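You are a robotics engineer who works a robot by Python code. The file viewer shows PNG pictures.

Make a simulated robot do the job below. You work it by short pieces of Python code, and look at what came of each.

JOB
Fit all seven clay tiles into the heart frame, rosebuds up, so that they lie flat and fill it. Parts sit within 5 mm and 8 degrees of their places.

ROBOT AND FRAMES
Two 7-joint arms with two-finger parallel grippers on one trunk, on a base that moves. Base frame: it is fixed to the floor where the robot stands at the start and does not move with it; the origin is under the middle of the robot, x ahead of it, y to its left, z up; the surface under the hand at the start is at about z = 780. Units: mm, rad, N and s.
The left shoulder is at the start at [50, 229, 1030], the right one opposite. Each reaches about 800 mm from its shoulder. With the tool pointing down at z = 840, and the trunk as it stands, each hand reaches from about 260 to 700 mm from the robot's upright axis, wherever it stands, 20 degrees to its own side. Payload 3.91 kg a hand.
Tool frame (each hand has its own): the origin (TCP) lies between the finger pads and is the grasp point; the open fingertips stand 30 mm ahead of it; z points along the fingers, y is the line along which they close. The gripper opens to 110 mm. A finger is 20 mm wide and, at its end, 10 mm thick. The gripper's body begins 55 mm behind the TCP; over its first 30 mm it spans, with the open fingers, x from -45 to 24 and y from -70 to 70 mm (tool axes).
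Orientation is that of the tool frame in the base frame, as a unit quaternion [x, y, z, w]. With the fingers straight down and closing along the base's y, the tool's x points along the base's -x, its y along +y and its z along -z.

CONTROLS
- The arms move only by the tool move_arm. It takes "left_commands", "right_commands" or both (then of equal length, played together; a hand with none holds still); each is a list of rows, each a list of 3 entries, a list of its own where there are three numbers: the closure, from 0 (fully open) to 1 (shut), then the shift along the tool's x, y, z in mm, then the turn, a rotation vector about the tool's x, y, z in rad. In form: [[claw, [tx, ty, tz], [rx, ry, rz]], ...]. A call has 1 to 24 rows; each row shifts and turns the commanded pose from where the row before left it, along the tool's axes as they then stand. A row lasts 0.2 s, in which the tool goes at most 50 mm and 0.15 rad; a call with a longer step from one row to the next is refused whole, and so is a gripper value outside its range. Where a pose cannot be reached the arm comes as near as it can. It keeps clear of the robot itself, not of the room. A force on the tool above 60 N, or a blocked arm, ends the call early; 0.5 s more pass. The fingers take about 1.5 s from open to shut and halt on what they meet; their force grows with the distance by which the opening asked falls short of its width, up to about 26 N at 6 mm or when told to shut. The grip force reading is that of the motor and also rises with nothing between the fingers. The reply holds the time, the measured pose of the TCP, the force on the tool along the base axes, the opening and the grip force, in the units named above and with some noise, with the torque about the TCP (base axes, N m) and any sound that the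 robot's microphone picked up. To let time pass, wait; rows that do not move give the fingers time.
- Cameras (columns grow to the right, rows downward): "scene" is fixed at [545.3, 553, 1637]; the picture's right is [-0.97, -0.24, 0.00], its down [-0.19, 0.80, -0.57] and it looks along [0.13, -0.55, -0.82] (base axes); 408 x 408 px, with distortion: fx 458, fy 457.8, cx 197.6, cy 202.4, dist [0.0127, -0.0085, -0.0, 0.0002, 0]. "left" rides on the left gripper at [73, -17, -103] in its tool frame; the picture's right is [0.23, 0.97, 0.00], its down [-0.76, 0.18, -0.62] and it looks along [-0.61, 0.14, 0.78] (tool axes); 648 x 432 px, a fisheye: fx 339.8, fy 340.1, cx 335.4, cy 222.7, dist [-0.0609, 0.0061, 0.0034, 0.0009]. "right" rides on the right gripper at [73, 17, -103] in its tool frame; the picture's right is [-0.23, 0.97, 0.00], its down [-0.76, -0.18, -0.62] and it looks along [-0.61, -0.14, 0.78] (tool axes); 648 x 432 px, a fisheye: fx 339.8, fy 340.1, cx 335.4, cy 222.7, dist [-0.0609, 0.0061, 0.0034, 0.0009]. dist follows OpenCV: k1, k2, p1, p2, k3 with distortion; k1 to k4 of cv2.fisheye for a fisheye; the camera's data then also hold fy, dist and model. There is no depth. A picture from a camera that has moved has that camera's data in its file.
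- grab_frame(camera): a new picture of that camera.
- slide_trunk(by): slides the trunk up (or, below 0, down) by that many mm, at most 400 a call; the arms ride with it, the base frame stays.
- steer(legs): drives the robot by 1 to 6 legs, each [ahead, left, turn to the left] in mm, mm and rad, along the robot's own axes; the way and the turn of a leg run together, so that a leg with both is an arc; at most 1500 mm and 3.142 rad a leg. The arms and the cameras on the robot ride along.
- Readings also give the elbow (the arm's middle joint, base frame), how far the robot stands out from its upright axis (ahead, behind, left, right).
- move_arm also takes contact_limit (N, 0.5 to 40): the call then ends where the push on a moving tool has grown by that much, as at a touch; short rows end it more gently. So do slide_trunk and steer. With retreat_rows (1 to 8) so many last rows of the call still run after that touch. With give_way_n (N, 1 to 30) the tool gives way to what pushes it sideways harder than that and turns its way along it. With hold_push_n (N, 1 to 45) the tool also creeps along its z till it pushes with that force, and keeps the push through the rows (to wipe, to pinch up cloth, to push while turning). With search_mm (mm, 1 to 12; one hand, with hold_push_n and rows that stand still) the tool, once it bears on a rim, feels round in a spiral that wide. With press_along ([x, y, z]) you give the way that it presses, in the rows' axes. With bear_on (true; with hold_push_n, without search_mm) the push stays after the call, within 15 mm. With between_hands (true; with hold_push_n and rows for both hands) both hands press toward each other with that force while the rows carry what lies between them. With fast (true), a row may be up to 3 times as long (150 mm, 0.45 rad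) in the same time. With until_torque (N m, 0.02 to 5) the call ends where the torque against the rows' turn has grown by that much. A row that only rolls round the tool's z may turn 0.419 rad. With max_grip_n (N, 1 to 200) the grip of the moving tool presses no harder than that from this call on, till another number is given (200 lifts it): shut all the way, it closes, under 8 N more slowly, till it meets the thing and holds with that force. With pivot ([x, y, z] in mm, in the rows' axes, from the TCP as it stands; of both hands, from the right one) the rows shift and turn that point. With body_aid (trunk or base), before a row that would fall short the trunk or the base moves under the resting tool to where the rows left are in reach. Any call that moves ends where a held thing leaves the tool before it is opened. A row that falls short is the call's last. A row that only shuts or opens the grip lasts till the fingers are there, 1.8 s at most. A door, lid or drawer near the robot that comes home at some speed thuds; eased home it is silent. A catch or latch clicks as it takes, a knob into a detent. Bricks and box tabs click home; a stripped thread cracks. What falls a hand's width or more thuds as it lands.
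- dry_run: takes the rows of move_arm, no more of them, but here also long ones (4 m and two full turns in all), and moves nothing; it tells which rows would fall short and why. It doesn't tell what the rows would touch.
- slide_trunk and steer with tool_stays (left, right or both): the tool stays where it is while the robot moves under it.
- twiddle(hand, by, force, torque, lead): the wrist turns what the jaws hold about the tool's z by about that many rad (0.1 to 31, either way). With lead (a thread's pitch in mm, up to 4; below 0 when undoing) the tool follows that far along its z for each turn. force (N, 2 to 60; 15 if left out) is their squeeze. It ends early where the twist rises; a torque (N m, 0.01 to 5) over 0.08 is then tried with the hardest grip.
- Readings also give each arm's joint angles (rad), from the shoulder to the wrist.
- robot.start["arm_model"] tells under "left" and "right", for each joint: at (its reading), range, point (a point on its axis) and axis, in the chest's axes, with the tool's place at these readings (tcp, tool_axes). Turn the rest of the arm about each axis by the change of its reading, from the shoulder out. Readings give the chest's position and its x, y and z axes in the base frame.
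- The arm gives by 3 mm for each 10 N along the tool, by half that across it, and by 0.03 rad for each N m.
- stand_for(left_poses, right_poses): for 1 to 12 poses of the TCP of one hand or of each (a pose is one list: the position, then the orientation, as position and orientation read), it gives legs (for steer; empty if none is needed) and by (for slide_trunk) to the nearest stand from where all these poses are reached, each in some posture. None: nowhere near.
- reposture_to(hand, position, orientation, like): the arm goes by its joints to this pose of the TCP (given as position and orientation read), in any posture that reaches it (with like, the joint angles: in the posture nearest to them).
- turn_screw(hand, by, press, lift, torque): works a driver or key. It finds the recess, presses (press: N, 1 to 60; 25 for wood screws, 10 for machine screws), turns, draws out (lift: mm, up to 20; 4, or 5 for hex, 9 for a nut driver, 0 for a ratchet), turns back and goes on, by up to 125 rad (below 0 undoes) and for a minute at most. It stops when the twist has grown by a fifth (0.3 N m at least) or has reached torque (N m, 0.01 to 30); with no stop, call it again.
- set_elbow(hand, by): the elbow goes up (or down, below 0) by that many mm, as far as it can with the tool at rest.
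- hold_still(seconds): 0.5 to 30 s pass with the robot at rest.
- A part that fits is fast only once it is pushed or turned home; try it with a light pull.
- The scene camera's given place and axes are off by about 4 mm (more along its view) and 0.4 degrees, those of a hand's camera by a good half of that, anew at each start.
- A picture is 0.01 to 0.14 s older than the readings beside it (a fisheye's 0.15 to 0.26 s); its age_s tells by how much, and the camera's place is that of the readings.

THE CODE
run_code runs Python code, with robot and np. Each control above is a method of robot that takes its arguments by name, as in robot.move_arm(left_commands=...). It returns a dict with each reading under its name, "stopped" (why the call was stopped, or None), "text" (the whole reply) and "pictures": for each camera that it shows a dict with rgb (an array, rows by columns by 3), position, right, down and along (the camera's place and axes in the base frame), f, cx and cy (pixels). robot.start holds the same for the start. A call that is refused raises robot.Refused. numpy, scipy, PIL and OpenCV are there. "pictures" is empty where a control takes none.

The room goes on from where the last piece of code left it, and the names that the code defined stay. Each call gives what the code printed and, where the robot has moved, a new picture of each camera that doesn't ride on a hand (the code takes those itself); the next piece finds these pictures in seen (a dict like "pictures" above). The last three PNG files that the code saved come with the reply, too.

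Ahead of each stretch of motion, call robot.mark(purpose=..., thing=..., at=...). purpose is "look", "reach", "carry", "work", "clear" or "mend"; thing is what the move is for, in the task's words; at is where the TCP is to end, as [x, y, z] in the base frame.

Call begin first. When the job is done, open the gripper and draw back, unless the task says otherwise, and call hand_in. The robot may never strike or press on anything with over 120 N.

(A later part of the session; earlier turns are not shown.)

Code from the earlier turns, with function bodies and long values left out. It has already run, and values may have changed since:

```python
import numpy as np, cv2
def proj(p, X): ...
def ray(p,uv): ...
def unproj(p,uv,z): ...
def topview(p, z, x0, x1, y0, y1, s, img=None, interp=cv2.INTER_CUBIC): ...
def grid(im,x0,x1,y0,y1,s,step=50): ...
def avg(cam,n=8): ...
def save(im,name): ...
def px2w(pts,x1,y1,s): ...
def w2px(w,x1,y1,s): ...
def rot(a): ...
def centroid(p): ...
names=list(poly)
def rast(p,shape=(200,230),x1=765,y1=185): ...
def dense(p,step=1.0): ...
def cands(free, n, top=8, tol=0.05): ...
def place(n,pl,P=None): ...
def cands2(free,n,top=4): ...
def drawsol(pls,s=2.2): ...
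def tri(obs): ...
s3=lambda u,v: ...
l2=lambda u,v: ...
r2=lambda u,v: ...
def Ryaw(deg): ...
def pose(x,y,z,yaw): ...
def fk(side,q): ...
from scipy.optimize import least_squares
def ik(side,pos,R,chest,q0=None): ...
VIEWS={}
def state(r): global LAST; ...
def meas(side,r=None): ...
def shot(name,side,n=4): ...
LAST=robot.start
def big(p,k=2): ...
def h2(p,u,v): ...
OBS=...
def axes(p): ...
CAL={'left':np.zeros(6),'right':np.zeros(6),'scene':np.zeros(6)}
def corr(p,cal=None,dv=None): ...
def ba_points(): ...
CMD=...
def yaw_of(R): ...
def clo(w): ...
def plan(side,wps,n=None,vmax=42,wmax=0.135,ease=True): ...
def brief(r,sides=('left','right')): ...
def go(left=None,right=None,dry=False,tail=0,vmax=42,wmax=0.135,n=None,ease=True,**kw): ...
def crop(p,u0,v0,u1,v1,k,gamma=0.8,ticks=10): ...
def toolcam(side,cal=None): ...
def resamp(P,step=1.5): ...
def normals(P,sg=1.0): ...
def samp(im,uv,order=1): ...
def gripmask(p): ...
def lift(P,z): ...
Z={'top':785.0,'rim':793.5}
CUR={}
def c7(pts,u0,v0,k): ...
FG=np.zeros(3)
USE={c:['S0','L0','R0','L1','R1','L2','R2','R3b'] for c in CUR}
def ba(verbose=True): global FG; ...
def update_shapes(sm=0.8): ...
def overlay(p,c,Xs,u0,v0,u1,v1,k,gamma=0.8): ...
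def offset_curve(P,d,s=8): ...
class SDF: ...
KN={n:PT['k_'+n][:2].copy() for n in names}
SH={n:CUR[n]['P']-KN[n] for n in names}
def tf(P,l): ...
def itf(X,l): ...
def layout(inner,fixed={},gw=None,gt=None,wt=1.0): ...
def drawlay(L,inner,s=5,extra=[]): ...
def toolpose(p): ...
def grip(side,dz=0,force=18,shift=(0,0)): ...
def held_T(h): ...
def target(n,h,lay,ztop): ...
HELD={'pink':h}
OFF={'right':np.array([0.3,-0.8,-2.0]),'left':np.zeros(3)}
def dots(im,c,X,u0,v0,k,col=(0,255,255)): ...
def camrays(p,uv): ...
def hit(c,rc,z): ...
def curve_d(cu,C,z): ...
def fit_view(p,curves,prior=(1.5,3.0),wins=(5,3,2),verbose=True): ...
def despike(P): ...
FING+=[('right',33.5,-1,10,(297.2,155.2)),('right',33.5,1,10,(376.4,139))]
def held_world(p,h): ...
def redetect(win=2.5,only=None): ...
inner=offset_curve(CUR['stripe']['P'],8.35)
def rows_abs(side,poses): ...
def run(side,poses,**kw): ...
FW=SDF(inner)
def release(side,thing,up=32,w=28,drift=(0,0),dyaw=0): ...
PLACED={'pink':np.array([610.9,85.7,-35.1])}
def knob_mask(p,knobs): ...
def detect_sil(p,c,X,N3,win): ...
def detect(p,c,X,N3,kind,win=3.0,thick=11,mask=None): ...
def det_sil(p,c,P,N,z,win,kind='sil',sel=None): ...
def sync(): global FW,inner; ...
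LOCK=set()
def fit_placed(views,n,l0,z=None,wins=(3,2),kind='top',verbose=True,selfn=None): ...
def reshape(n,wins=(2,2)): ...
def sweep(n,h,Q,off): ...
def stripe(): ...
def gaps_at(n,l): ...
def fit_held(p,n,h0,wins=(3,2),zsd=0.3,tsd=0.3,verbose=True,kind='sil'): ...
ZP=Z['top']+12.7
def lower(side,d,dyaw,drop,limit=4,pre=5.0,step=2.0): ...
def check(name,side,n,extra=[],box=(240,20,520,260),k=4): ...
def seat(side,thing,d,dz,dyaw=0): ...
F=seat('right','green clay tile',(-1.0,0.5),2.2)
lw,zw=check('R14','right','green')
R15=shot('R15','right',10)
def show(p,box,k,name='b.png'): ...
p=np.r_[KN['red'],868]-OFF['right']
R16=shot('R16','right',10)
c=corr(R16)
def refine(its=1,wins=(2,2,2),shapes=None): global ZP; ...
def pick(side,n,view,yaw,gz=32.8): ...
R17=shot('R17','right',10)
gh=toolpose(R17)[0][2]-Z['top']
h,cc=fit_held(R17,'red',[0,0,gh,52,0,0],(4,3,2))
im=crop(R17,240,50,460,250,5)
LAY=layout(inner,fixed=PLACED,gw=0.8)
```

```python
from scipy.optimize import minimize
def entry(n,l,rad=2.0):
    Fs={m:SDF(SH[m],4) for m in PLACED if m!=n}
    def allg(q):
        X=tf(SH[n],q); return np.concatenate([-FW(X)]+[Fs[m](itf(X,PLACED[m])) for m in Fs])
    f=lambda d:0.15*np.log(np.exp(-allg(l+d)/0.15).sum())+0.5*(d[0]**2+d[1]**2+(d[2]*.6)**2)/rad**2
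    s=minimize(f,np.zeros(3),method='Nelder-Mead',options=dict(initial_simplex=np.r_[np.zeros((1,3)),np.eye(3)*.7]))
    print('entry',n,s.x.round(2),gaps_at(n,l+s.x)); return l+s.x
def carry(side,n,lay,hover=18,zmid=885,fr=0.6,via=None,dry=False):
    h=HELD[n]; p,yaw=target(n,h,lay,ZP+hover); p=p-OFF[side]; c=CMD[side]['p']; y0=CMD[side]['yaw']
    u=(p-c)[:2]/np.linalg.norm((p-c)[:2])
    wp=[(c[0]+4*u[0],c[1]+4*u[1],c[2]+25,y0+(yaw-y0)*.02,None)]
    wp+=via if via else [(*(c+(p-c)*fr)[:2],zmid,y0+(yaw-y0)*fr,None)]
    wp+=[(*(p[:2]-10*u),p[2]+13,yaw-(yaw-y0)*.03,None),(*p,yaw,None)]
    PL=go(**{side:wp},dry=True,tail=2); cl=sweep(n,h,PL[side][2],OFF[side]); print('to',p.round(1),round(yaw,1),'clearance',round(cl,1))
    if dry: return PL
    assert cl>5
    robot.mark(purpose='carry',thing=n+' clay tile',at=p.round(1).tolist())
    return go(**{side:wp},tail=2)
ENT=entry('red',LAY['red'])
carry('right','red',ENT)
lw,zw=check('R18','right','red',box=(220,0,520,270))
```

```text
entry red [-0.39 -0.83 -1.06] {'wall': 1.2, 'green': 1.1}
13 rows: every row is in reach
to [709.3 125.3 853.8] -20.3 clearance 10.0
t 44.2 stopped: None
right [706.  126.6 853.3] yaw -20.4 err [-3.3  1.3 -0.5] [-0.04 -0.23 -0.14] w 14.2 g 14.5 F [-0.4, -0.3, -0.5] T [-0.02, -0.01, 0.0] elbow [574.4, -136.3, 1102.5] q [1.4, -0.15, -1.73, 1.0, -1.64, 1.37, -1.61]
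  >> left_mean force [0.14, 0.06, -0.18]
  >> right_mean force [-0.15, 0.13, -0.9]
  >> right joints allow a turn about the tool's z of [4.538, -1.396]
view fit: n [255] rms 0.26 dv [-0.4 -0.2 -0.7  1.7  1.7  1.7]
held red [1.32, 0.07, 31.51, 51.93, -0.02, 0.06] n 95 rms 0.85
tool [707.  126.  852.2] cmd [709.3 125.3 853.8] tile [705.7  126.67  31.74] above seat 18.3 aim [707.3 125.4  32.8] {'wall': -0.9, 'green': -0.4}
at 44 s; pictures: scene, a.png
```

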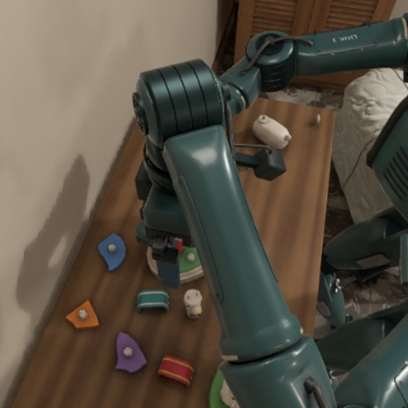

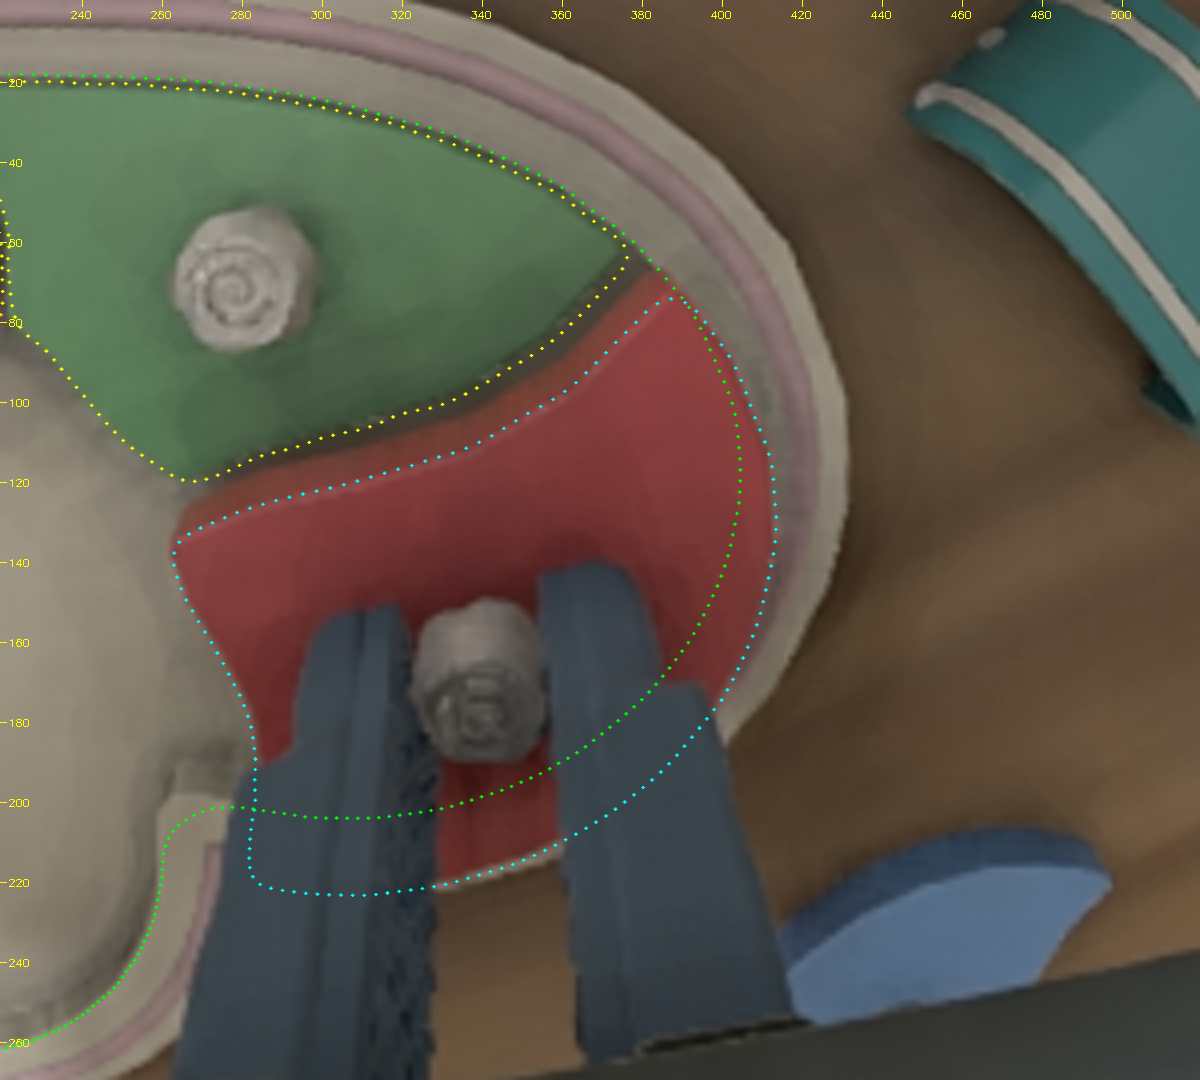

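```python
def lower(side,d,dyaw,drop,limit=4,pre=4.0,step=2.0):
    c=CMD[side]; x,y,z=c['p']; w=c['yaw']
    poses=[(x+d[0]*.8,y+d[1]*.8,z-pre*.25,w+dyaw*.8),(x+d[0],y+d[1],z-pre*.6,w+dyaw),(x+d[0],y+d[1],z-pre,w+dyaw)]
    k=int(np.ceil((drop-pre)/step))
    poses+=[(x+d[0],y+d[1],z-pre-(drop-pre)*(i+1)/k,w+dyaw) for i in range(k)]
    poses+=[poses[-1]]*2
    return run(side,poses,contact_limit=limit)
def insert(side,n,lw,zw,ent,above=1.2):
    d=ent-lw; d[2]=(d[2]+180)%360-180; c=CMD[side]['p']; drop=zw-ZP-above; print('correction',d.round(2))
    robot.mark(purpose='carry',thing=n+' clay tile',at=[round(c[0]+d[0],1),round(c[1]+d[1],1),round(c[2]-drop,1)])
    return lower(side,d[:2],d[2],drop)
r=insert('right','red',lw,zw,ENT+[0,-0.2,0])
lw,zw=check('R19','right','red',box=(220,0,520,270))
```

```text
correction [ 1.21 -2.25 -0.04]
t 46.5 stopped: stopped in row 9 (right hand): the force on the tool changed by as much as was asked; the commanded pose now lies on the row's line, as far along as the tool got
right [707.2 122.4 841.7] yaw -20.4 err [-3.3 -0.6  5. ] [-0.04 -0.23 -0.1 ] w 14.2 g 14.9 F [-2.4, 0.6, 0.4] T [-0.01, 0.03, 0.01] elbow [575.2, -137.7, 1100.8] q [1.39, -0.15, -1.74, 0.99, -1.65, 1.35, -1.62]
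  >> right joints allow a turn about the tool's z of [4.712, -1.222]
  >> stopped in row 9 (right hand) the force on the tool changed by as much as was asked; the commanded pose now lies on the row's line, as far along as the tool got
view fit: n [216] rms 0.28 dv [-0.  -0.4 -0.4  0.7  1.5  3.4]
held red [1.34, 0.2, 31.15, 51.82, -0.02, -0.13] n 95 rms 0.75
tool [708.5 122.5 841.1] cmd [710.5 123.  836.7] tile [707.12 123.13  31.57] above seat 7.1 aim [707.3 125.4  32.8] {'wall': 0.2, 'green': 0.9}
at 47 s; pictures: scene, a.png
```

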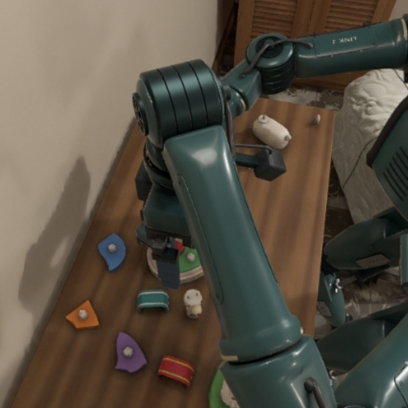

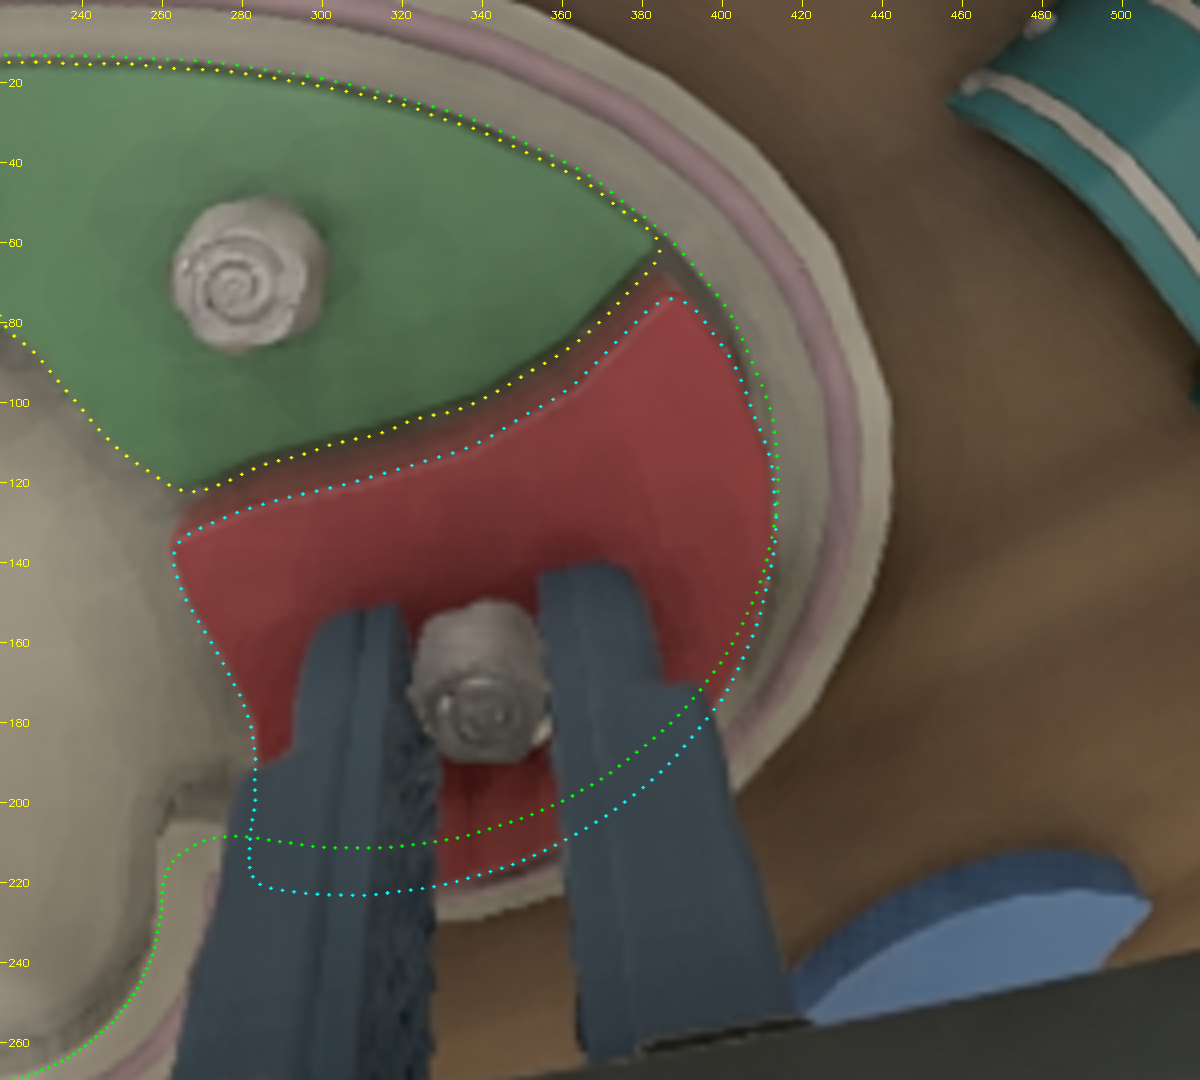

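```python
CMD['right']['p']=np.array([710.5,123.0,842.7])
robot.mark(purpose='carry',thing='red clay tile',at=[709.9,124.4,836.8])
r=lower('right',(-0.6,1.4),0,5.9,pre=1.0,step=1.6)
lw,zw=check('R20','right','red',box=(220,0,520,270))
```

```text
t 48.5 stopped: None
right [708.  123.9 837.1] yaw -20.4 err [-1.9 -0.5  0.3] [-0.15 -0.21 -0.1 ] w 14.2 g 15.1 F [0.1, 0.4, -1.6] T [0.0, 0.01, -0.03] elbow [573.3, -133.6, 1097.3] q [1.38, -0.16, -1.75, 0.98, -1.65, 1.34, -1.62]
  >> left_mean force [-0.14, 0.37, -0.55]
  >> right_mean force [-0.44, 0.08, 0.02]
  >> right joints allow a turn about the tool's z of [4.712, -1.222]
view fit: n [220] rms 0.3 dv [-0.  -0.6 -0.6  2.1  2.8 -1.1]
held red [1.35, 0.16, 31.22, 51.7, -0.02, 0.08] n 95 rms 0.83
tool [708.5 122.9 836.3] cmd [709.9 124.4 836.8] tile [707.17 123.56  31.49] above seat 2.3 aim [707.3 125.4  32.8] {'wall': 0.4, 'green': 1.2}
at 49 s; pictures: scene, a.png
```

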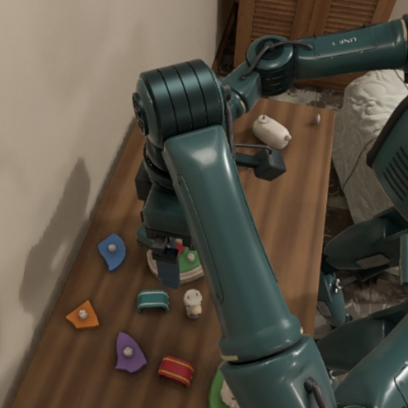

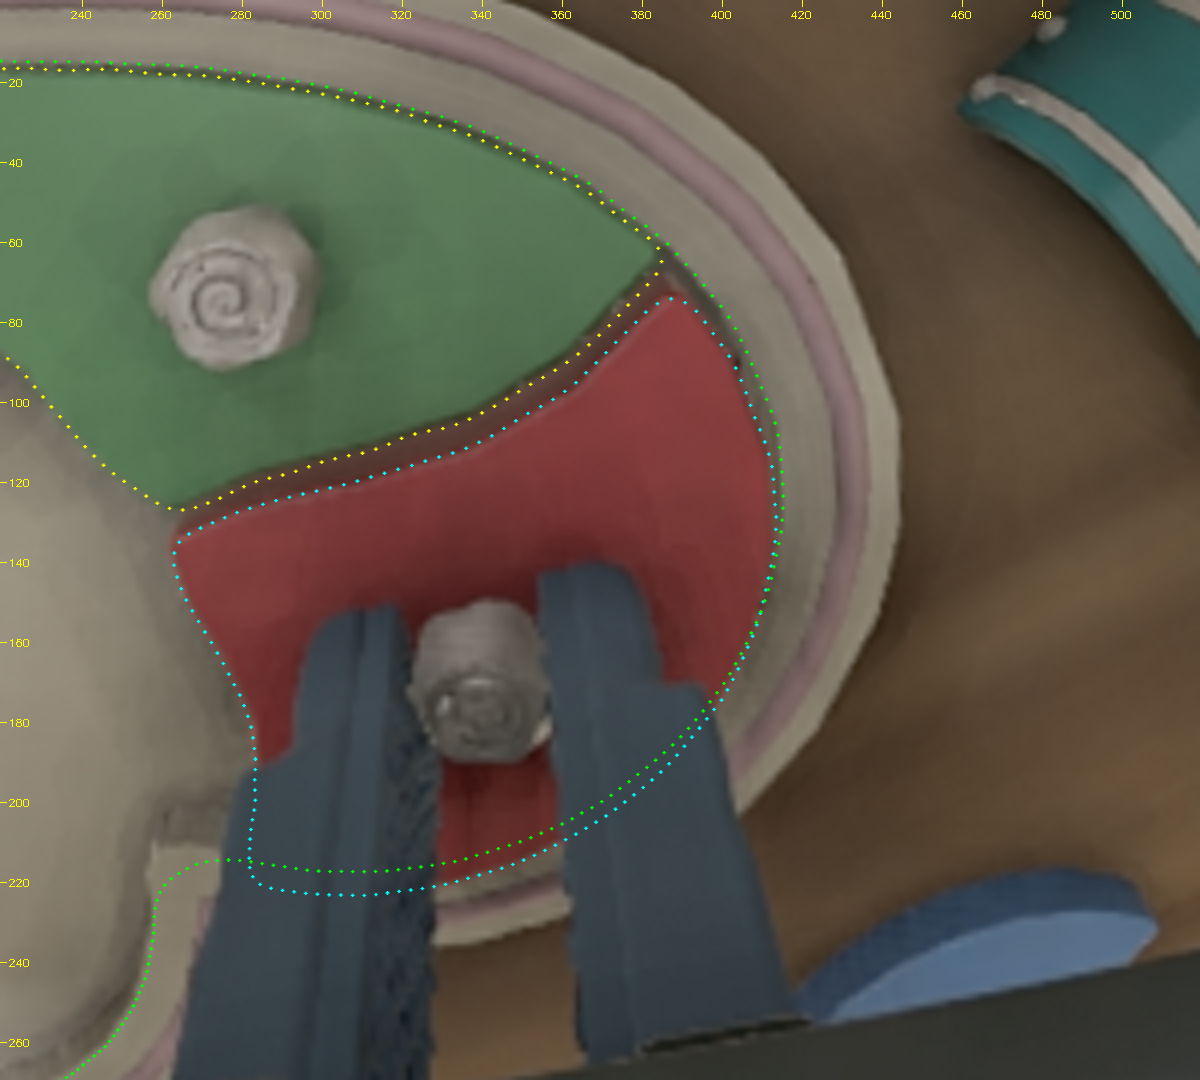

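```python
F=seat('right','red clay tile',(0.1,2.2),3.3,1.0)
lw,zw=check('R21','right','red',box=(220,0,520,270))
```

```text
t 49.6 stopped: None
right [707.5 127.  833.5] yaw -19.1 err [-2.5  0.4 -0. ] [-0.04 -0.23  0.18] w 14.2 g 15.3 F [1.4, -3.2, 1.8] T [-0.04, 0.04, 0.0] elbow [570.8, -135.4, 1095.6] q [1.37, -0.17, -1.75, 0.96, -1.66, 1.34, -1.65]
  >> left_mean force [0.1, 0.25, -0.28]
  >> right_mean force [0.83, -2.55, 2.04]
  >> right joints allow a turn about the tool's z of [4.712, -1.222]
view fit: n [219] rms 0.28 dv [ 0.6 -0.8  0.2  3.5  3.7  0.1]
held red [1.3, 0.17, 31.33, 51.47, 0.06, 0.22] n 95 rms 0.79
tool [708.4 125.2 833.5] cmd [710.  126.6 833.5] tile [707.05 125.69  32.85] above seat -0.5 aim [707.3 125.4  32.8] {'wall': 0.4, 'green': 0.8}
at 50 s; pictures: scene, a.png
```

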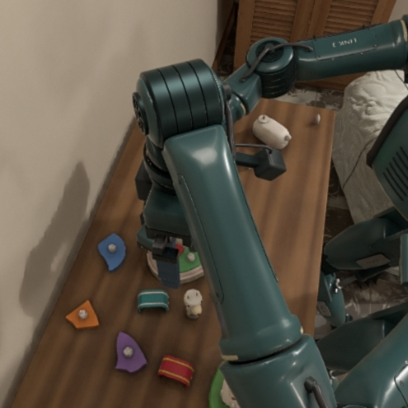

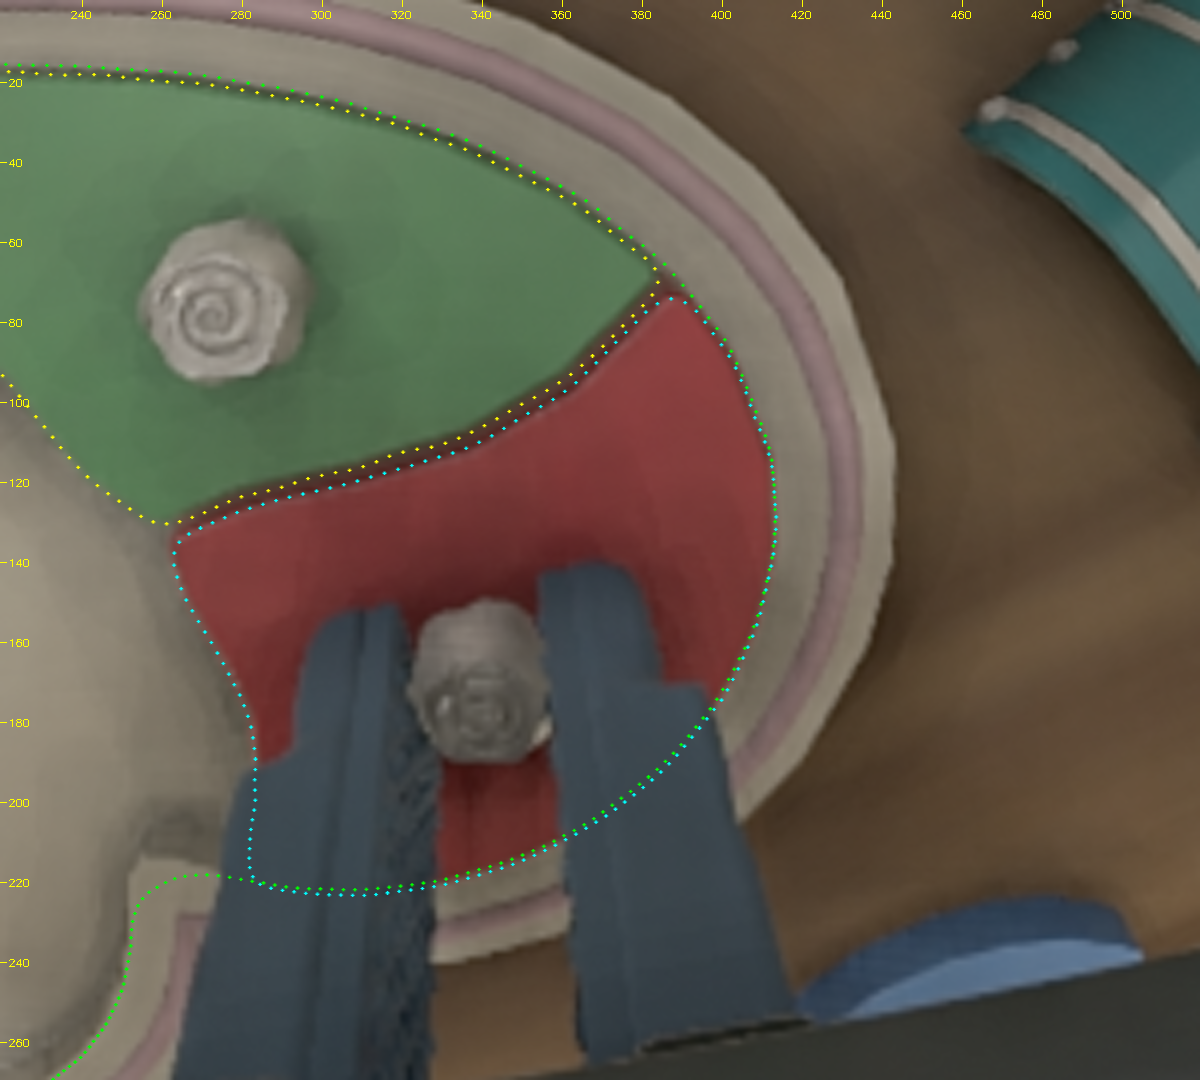

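```python
PLACED['red']=lw.copy()
release('right','red clay tile',up=40)
R22=shot('R22','right',10); fit_view(R22,stripe()); show(R22,(160,0,460,230),4,'a.png')
p=np.r_[KN['yellow'],868]-np.array([-1.5,-1.5,-1.5])
go(right=[(*p,-12,66)],dry=True)
robot.mark(purpose='reach',thing='yellow clay tile',at=p.round(1).tolist())
go(right=[(*p,-12,66)],tail=2)
R23=shot('R23','right',10)
fit_view(R23,[(CUR['yellow']['P'],Z['top'],'top')])
c=corr(R23); im=crop(R23,250,30,450,210,5,0.7,20); dots(im,c,lift(CUR['yellow']['P'],Z['top']),250,30,5); save(im,'b.png')
L4=shot('L4','left',8); save(big(L4),'c.png')
```

```text
t 51.3 stopped: None
right [708.2 125.7 873. ] yaw -19.0 err [-1.8 -0.9 -0.5] [-0.26 -0.19  0.29] w 47.5 g 0.1 F [1.0, 1.2, -0.5] T [0.0, -0.01, 0.0] elbow [576.2, -137.5, 1113.8] q [1.44, -0.15, -1.72, 1.02, -1.62, 1.4, -1.62]
  >> right joints allow a turn about the tool's z of [4.538, -1.222]
view fit: n [248] rms 0.19 dv [-0.9 -0.1 -1.7  3.4  0.7  2. ]
14 rows: every row is in reach
t 54.8 stopped: None
right [ 762.3 -335.6  870. ] yaw -12.2 err [-1.4 -0.7  0.5] [-0.44  0.16 -0.17] w 65.6 g 0.0 F [-0.1, 0.5, 0.4] T [0.0, -0.01, 0.0] elbow [486.7, -430.3, 1135.6] q [1.48, 0.88, -1.75, 1.28, -1.56, 1.33, -2.52]
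  >> left_mean force [-0.27, 0.05, 0.02]
  >> right_mean force [-0.06, -0.1, -0.02]
  >> right joints allow a turn about the tool's z of [5.411, -0.349]
view fit: n [146] rms 1.16 dv [ 3.5  0.5 -2.9  0.6 11.  -8.3]
at 55 s; pictures: scene, a.png, b.png, c.png
```

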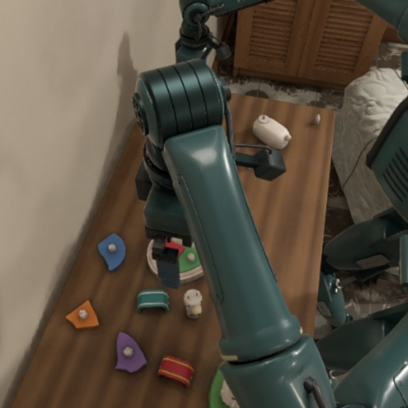

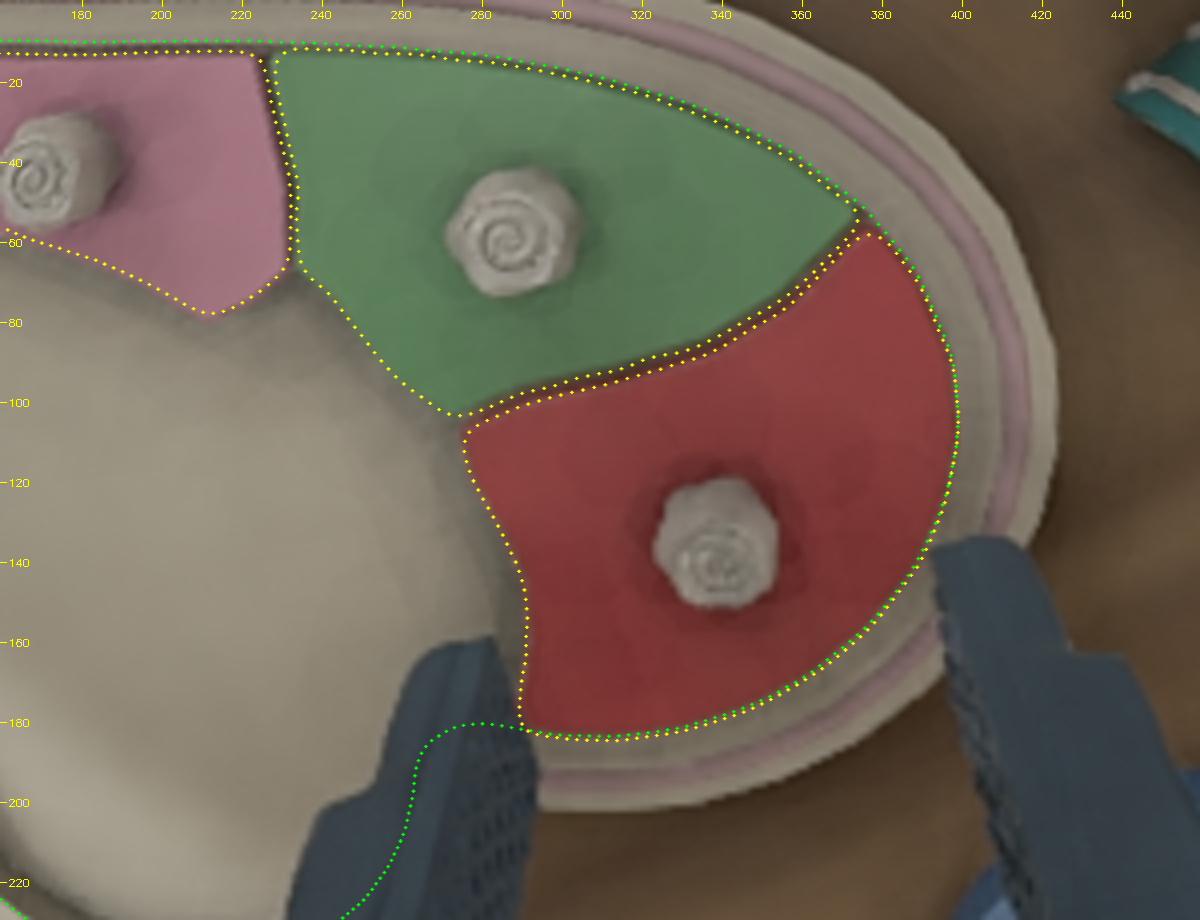

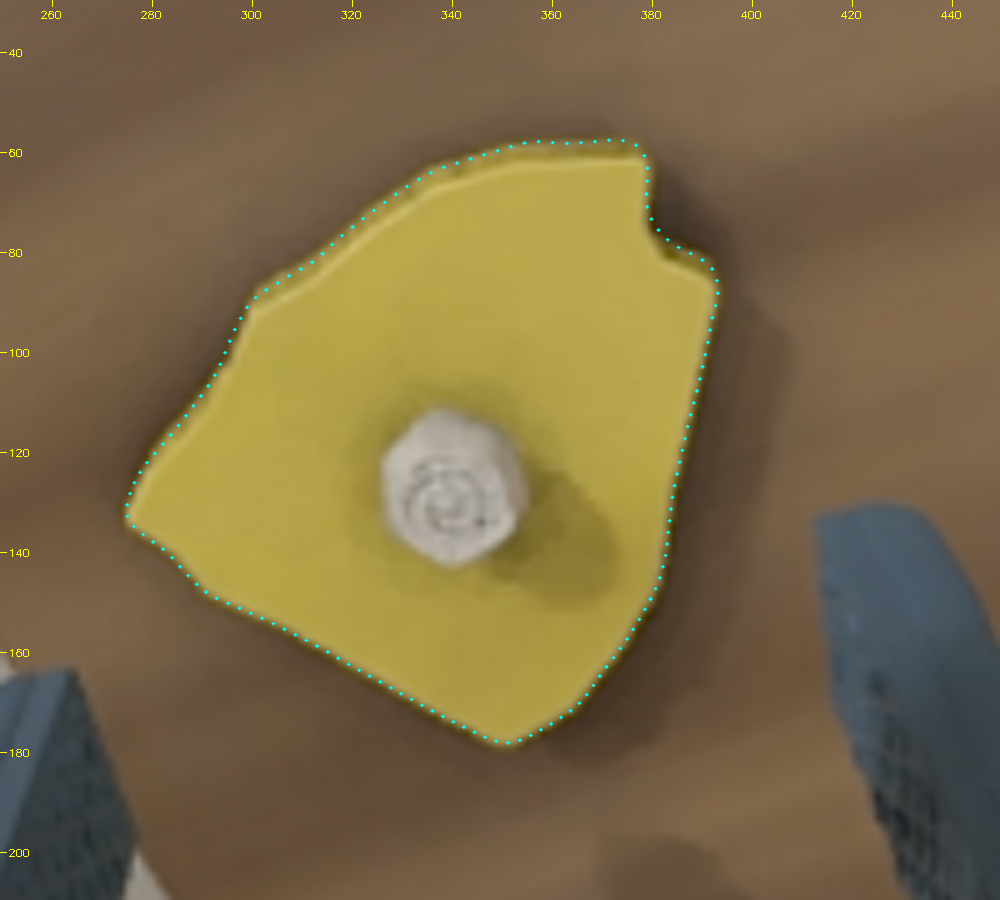

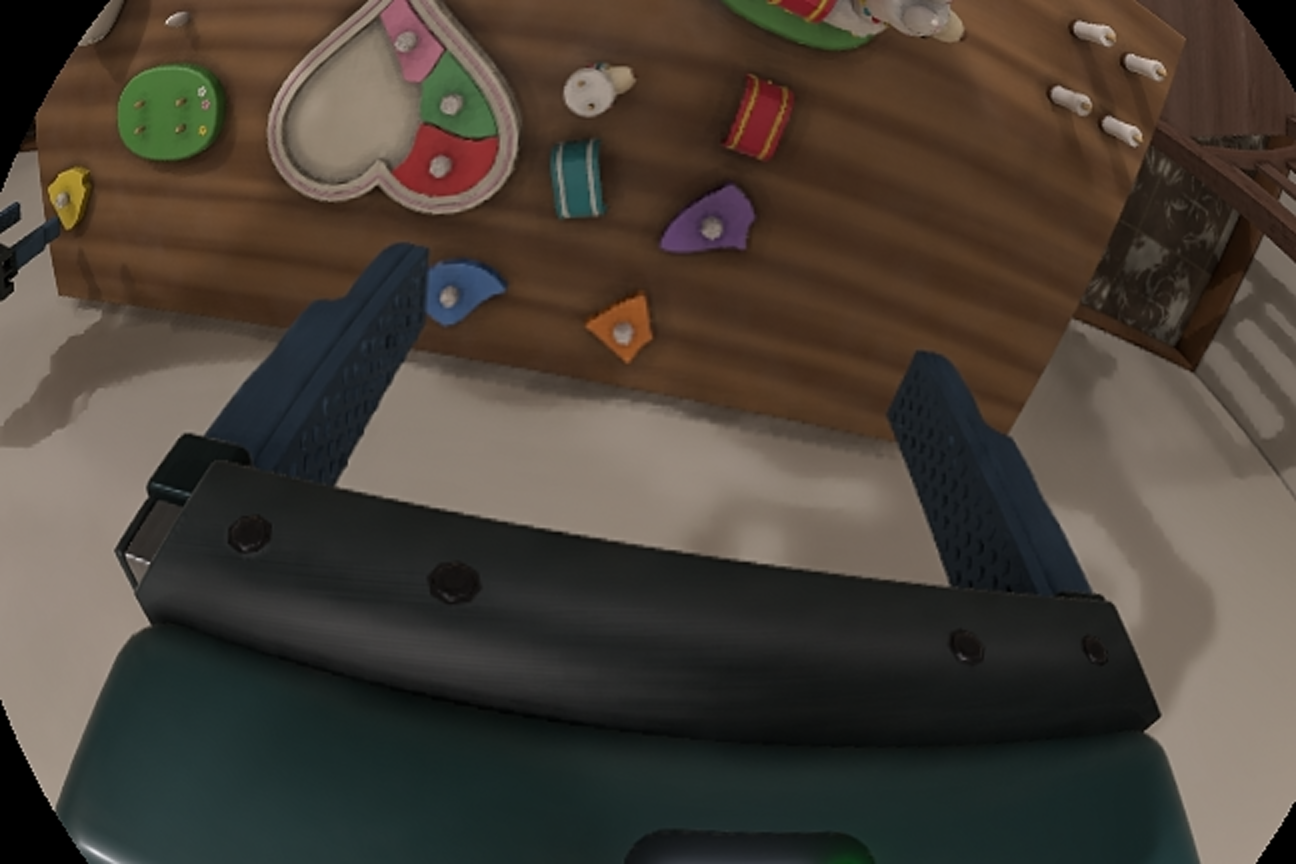

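```python
CMD['left']['p']=np.array([625.3,281.4,1184.1])
p=np.r_[KN['orange'],870]
PL=go(left=[(*p,48,60)],dry=True)
q=np.array(LAST['left_joint angles']); ch=np.array(LAST['chest position'])
for Q in PL['left'][2][1::3].tolist()+[[*p[:2],823,48]]:
    q,e,el=ik('left',Q[:3],Ryaw(Q[3]),ch,q); print(np.round(Q[:4]),el.round(),q.round(2))
robot.mark(purpose='reach',thing='orange clay tile',at=p.round(1).tolist())
go(left=[(*p,48,60)],tail=2)
L5=shot('L5','left',10); save(big(L5),'a.png')
```

```text
11 rows: every row is in reach
[ 650.  282. 1147.    6.] [ 465.  492. 1225.] [ 1.9   0.93 -1.42  1.78 -1.28  1.93 -2.12]
[ 716.  285. 1044.   21.] [ 490.  478. 1190.] [ 1.72  0.87 -1.53  1.63 -1.47  1.71 -1.99]
[782. 287. 942.  37.] [ 524.  441. 1150.] [ 1.54  0.71 -1.61  1.31 -1.58  1.51 -1.89]
[829. 289. 870.  48.] [ 552.  392. 1115.] [ 1.42  0.52 -1.63  0.94 -1.6   1.39 -1.88]
[829. 289. 823.  48.] [ 553.  379. 1092.] [ 1.34  0.48 -1.64  0.85 -1.61  1.31 -1.92]
t 58.0 stopped: None
left [828.7 289.4 870.3] yaw 48.3 err [0.1 0.8 0.3] [0.16 0.2  0.31] w 59.7 g 0.1 F [-0.2, 0.6, 0.4] T [-0.01, -0.01, 0.0] elbow [554.3, 387.4, 1132.2] q [1.49, 0.51, -1.77, 0.93, -1.49, 1.34, -1.88]
  >> left_mean force [0.13, 0.1, -0.21]
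  >> right_mean force [-0.03, -0.04, -0.31]
  >> left joints allow a turn about the tool's z of [1.047, -4.887]
at 58 s; pictures: scene, a.png
```

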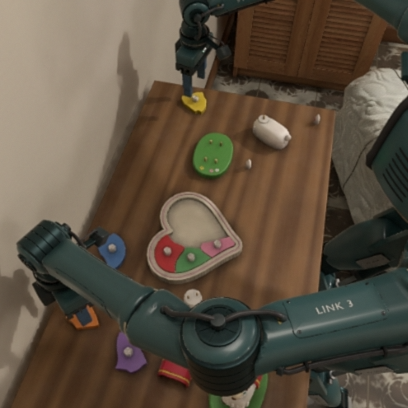

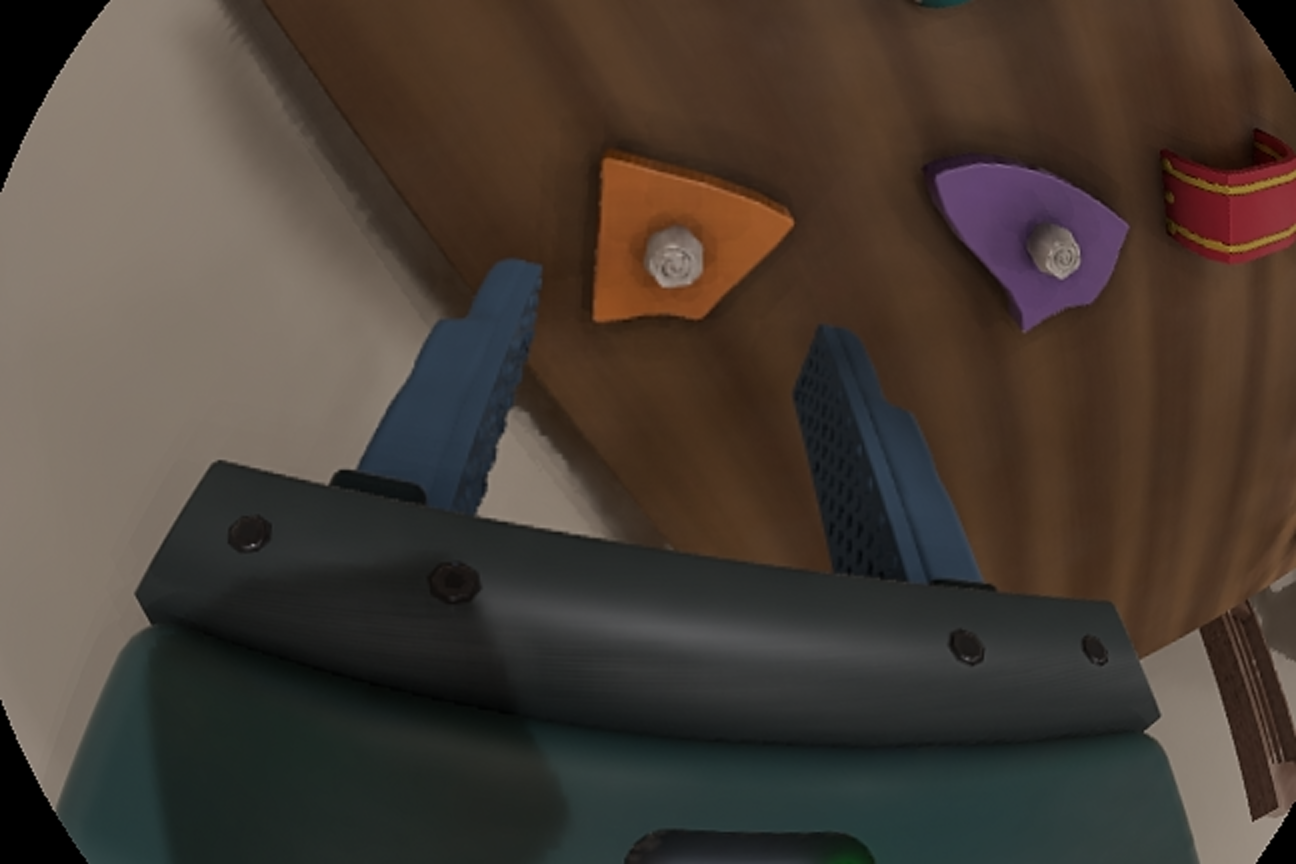

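```python
save(crop(L5,240,60,440,210,7),'a.png'); save(crop(L5,440,60,600,180,7),'b.png'); save(crop(R23,260,45,420,190,7),'c.png')
```

```text
at 58 s; pictures: a.png, b.png, c.png
```

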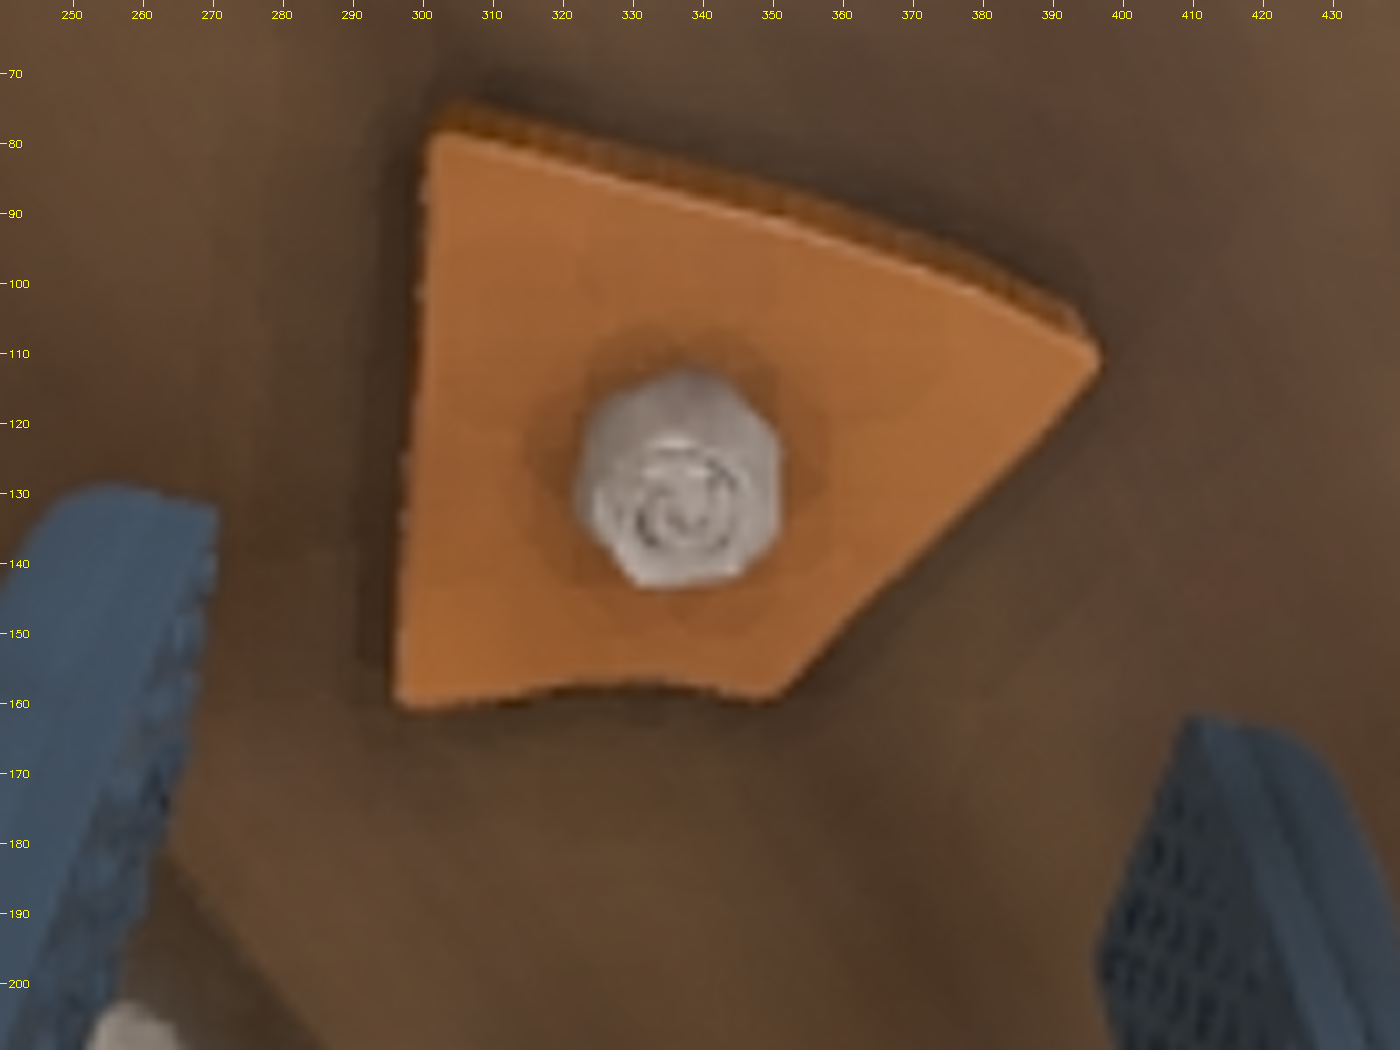

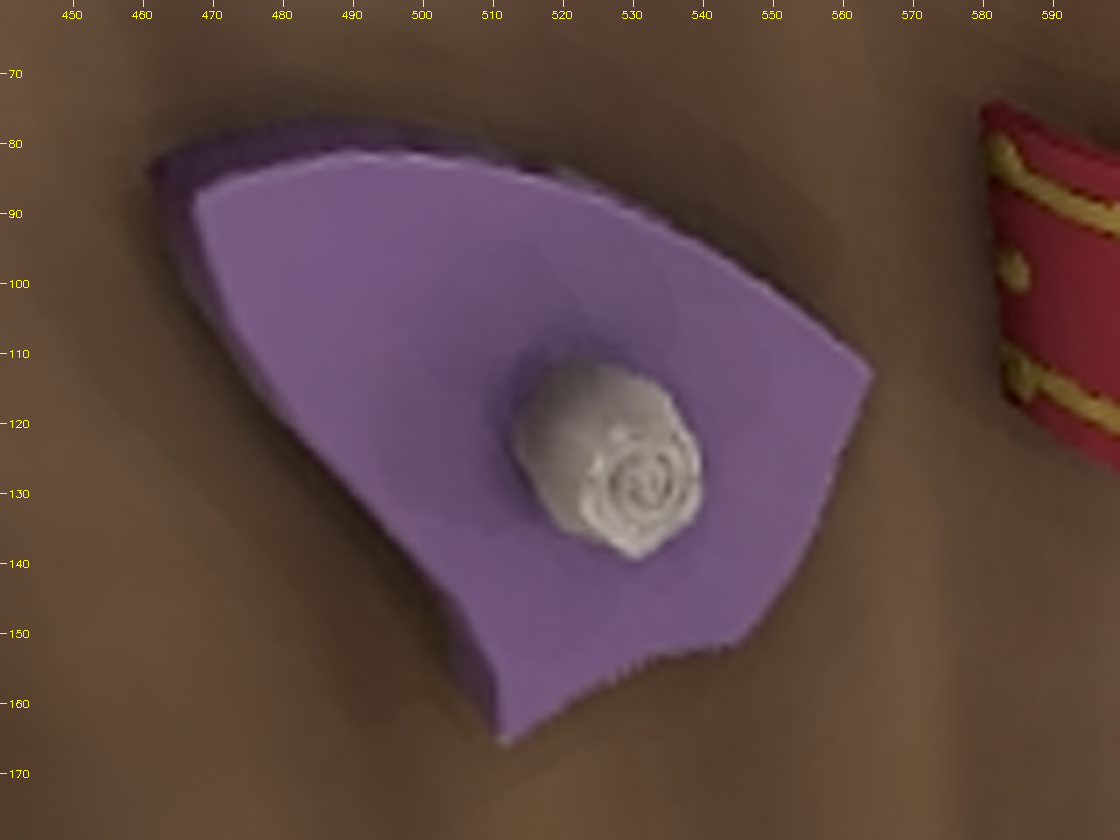

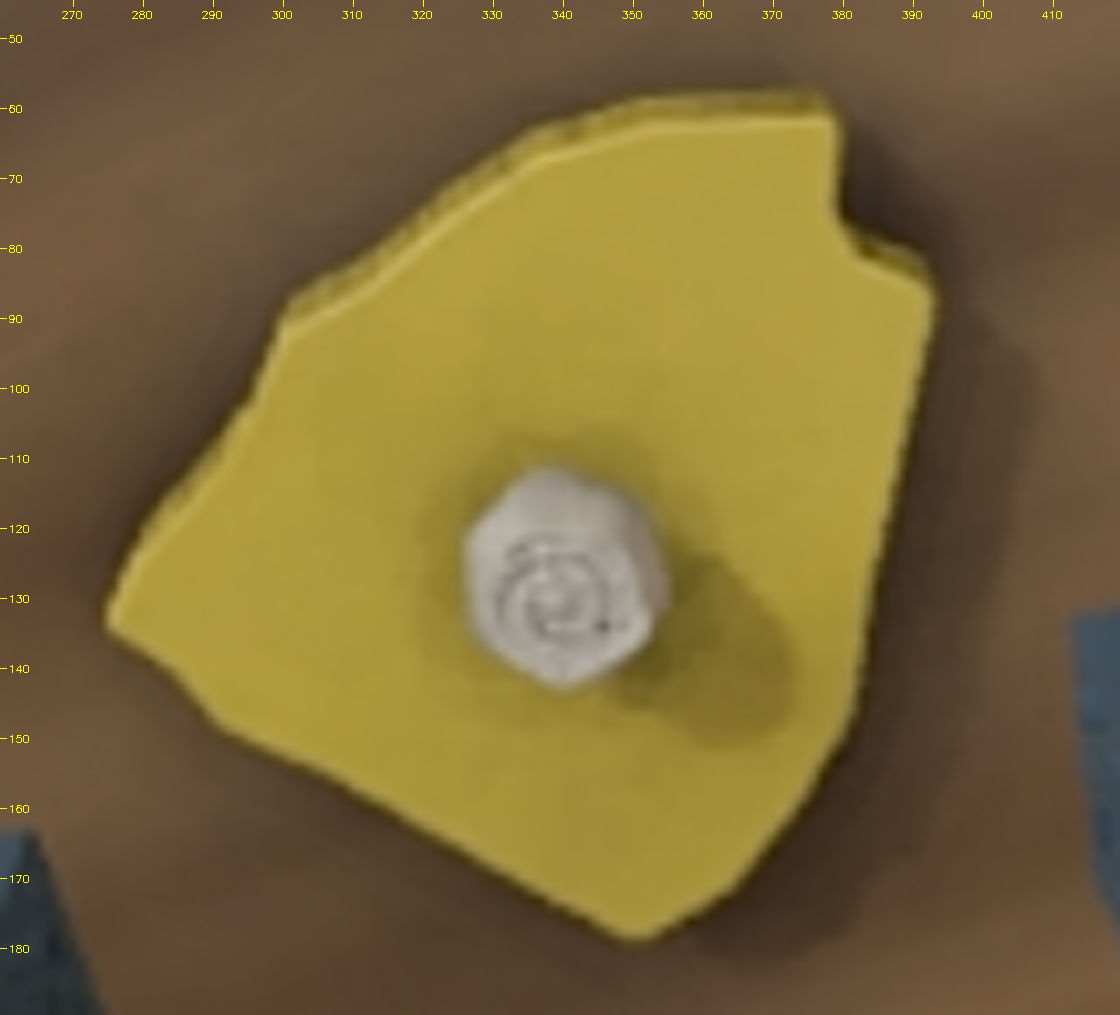

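```python
FING+=[('left',59.7,-1,10,(271,132.3)),('left',59.7,1,10,(409.3,161.6)),('left',59.7,1,-10,(395.8,196.3))]
og=c7([(431,132),(450,130),(620,177),(800,226),(980,290),(1092,345),(1103,368),(1000,472),(880,588),(782,695),(760,702),(640,683),(560,690),(480,706),(400,710),(393,695),(405,480),(420,280)],240,60,7)
pu=c7([(193,197),(280,168),(350,151),(440,154),(540,174),(620,200),(700,240),(780,293),(874,374),(840,455),(805,555),(770,610),(741,644),(660,656),(590,688),(503,745),(497,675),(460,605),(400,533),(300,428),(240,335)],440,60,7)
ye=c7([(834,115),(836,215),(858,256),(930,288),(934,305),(895,480),(870,610),(855,712),(800,805),(735,888),(640,941),(620,936),(480,862),(330,776),(220,724),(170,672),(106,625),(118,590),(150,540),(215,470),(255,400),(285,335),(370,287),(450,215),(535,158),(655,120)],260,45,7)
OBS['k_orange']['L5']=np.array([336.6,128.2]); OBS['k_purple']['L5']=np.array([526.5,124.8]); OBS['k_yellow']['R23']=np.array([340,127.0])
L5['dv']=np.zeros(6); R23['dv']=np.zeros(6)
CUR['orange']['P']=resamp(unproj(corr(L5),og,Z['top'])[:,:2]); CUR['purple']['P']=resamp(unproj(corr(L5),pu,Z['top'])[:,:2]); CUR['yellow']['P']=resamp(unproj(corr(R23),ye,Z['top'])[:,:2])
USE['orange']+=['L5']; USE['purple']+=['L5']; USE['yellow']+=['R23']
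for n in ('orange','purple','yellow','blue'): CUR[n]['kind']='top'
def redetect(win=2.5,only=None):
    for cn,cu in CUR.items():
        if only and cn not in only: continue
        cu['N']=normals(cu['P']); cu['obs']={}
        for v in USE[cn]:
            p=VIEWS[v]; c=corr(p); kind=cu['kind']; far=np.linalg.norm(c['position']-np.r_[cu['P'].mean(0),790])>300; w=win
            if kind in('sil','top') and far: kind='tile'
            if kind=='top': w=1.5 if np.linalg.norm(c['position']-np.r_[cu['P'].mean(0),790])<235 else win
            o=det_sil(p,c,cu['P'],cu['N'],Z[cu['z']],w,kind)
            if len(o[0])>12: cu['obs'][v]=o
def despike(P): return offset_curve(offset_curve(P,0.4,16),-0.4,16)
refine(2,(2,2),shapes=('orange','purple','yellow'))
print({v:VIEWS[v]['dv'].round(1).tolist() for v in('L5','R23')},FG.round(2))
ims=[]
for p,n,b in ((L5,'orange',(280,60,410,190)),(L5,'purple',(450,60,580,190)),(R23,'yellow',(270,55,400,185))):
    im=crop(p,*b,4,0.7,20); dots(im,corr(p),lift(CUR[n]['P'],Z['top']),*b[:2],4); ims.append(im)
save(np.hstack(ims),'a.png')
LAY.update({n:l.copy() for n,l in PLACED.items()})
LAY=layout(inner,fixed=PLACED,gw=0.8); save(drawlay(LAY,inner),'b.png')
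```

```text
frame shift [-0.02 -0.09  0.01] Z {'top': np.float64(790.5), 'rim': np.float64(800.4)} cal {'left': [-0.2, 0.5, 4.2, -2.7, -0.8, -2.1], 'right': [-2.4, 0.7, -0.1, -5.5, 0.4, -4.7], 'scene': [2.2, -0.5, 3.6, 1.0, 3.5, -2.3]}
{'L5': [0.4, 0.1, -1.9, -0.1, -0.3, -0.3], 'R23': [-0.4, 0.6, -0.2, 0.2, 0.2, 0.2]} [ 0.91 -0.09 -0.38]
gaps wall/tile [1.   1.57] rms 0.64
orange [625.   52.  256.9] {'wall': 0.7, 'yellow': 1.6, 'purple': 1.3, 'pink': 1.3}
blue [709.   22.4 153.7] {'wall': 0.2, 'yellow': 1.1, 'purple': 1.0}
green [ 658.5  128.6 -130.3] {'wall': 0.3, 'yellow': 1.0, 'pink': 0.8, 'red': 0.8}
yellow [675.8  72.4 244.8] {'wall': 2.1, 'orange': 1.6, 'blue': 1.1, 'green': 1.0, 'purple': 1.5, 'pink': 1.2, 'red': 1.3}
purple [664.8   9.4   1.4] {'wall': 0.6, 'orange': 1.3, 'blue': 1.0, 'yellow': 1.5}
pink [611.5  86.2 -34.7] {'wall': 1.2, 'orange': 1.3, 'green': 0.8, 'yellow': 1.2}
red [707.  125.6  32.9] {'wall': 0.4, 'green': 0.8, 'yellow': 1.3}
at 58 s; pictures: a.png, b.png
```

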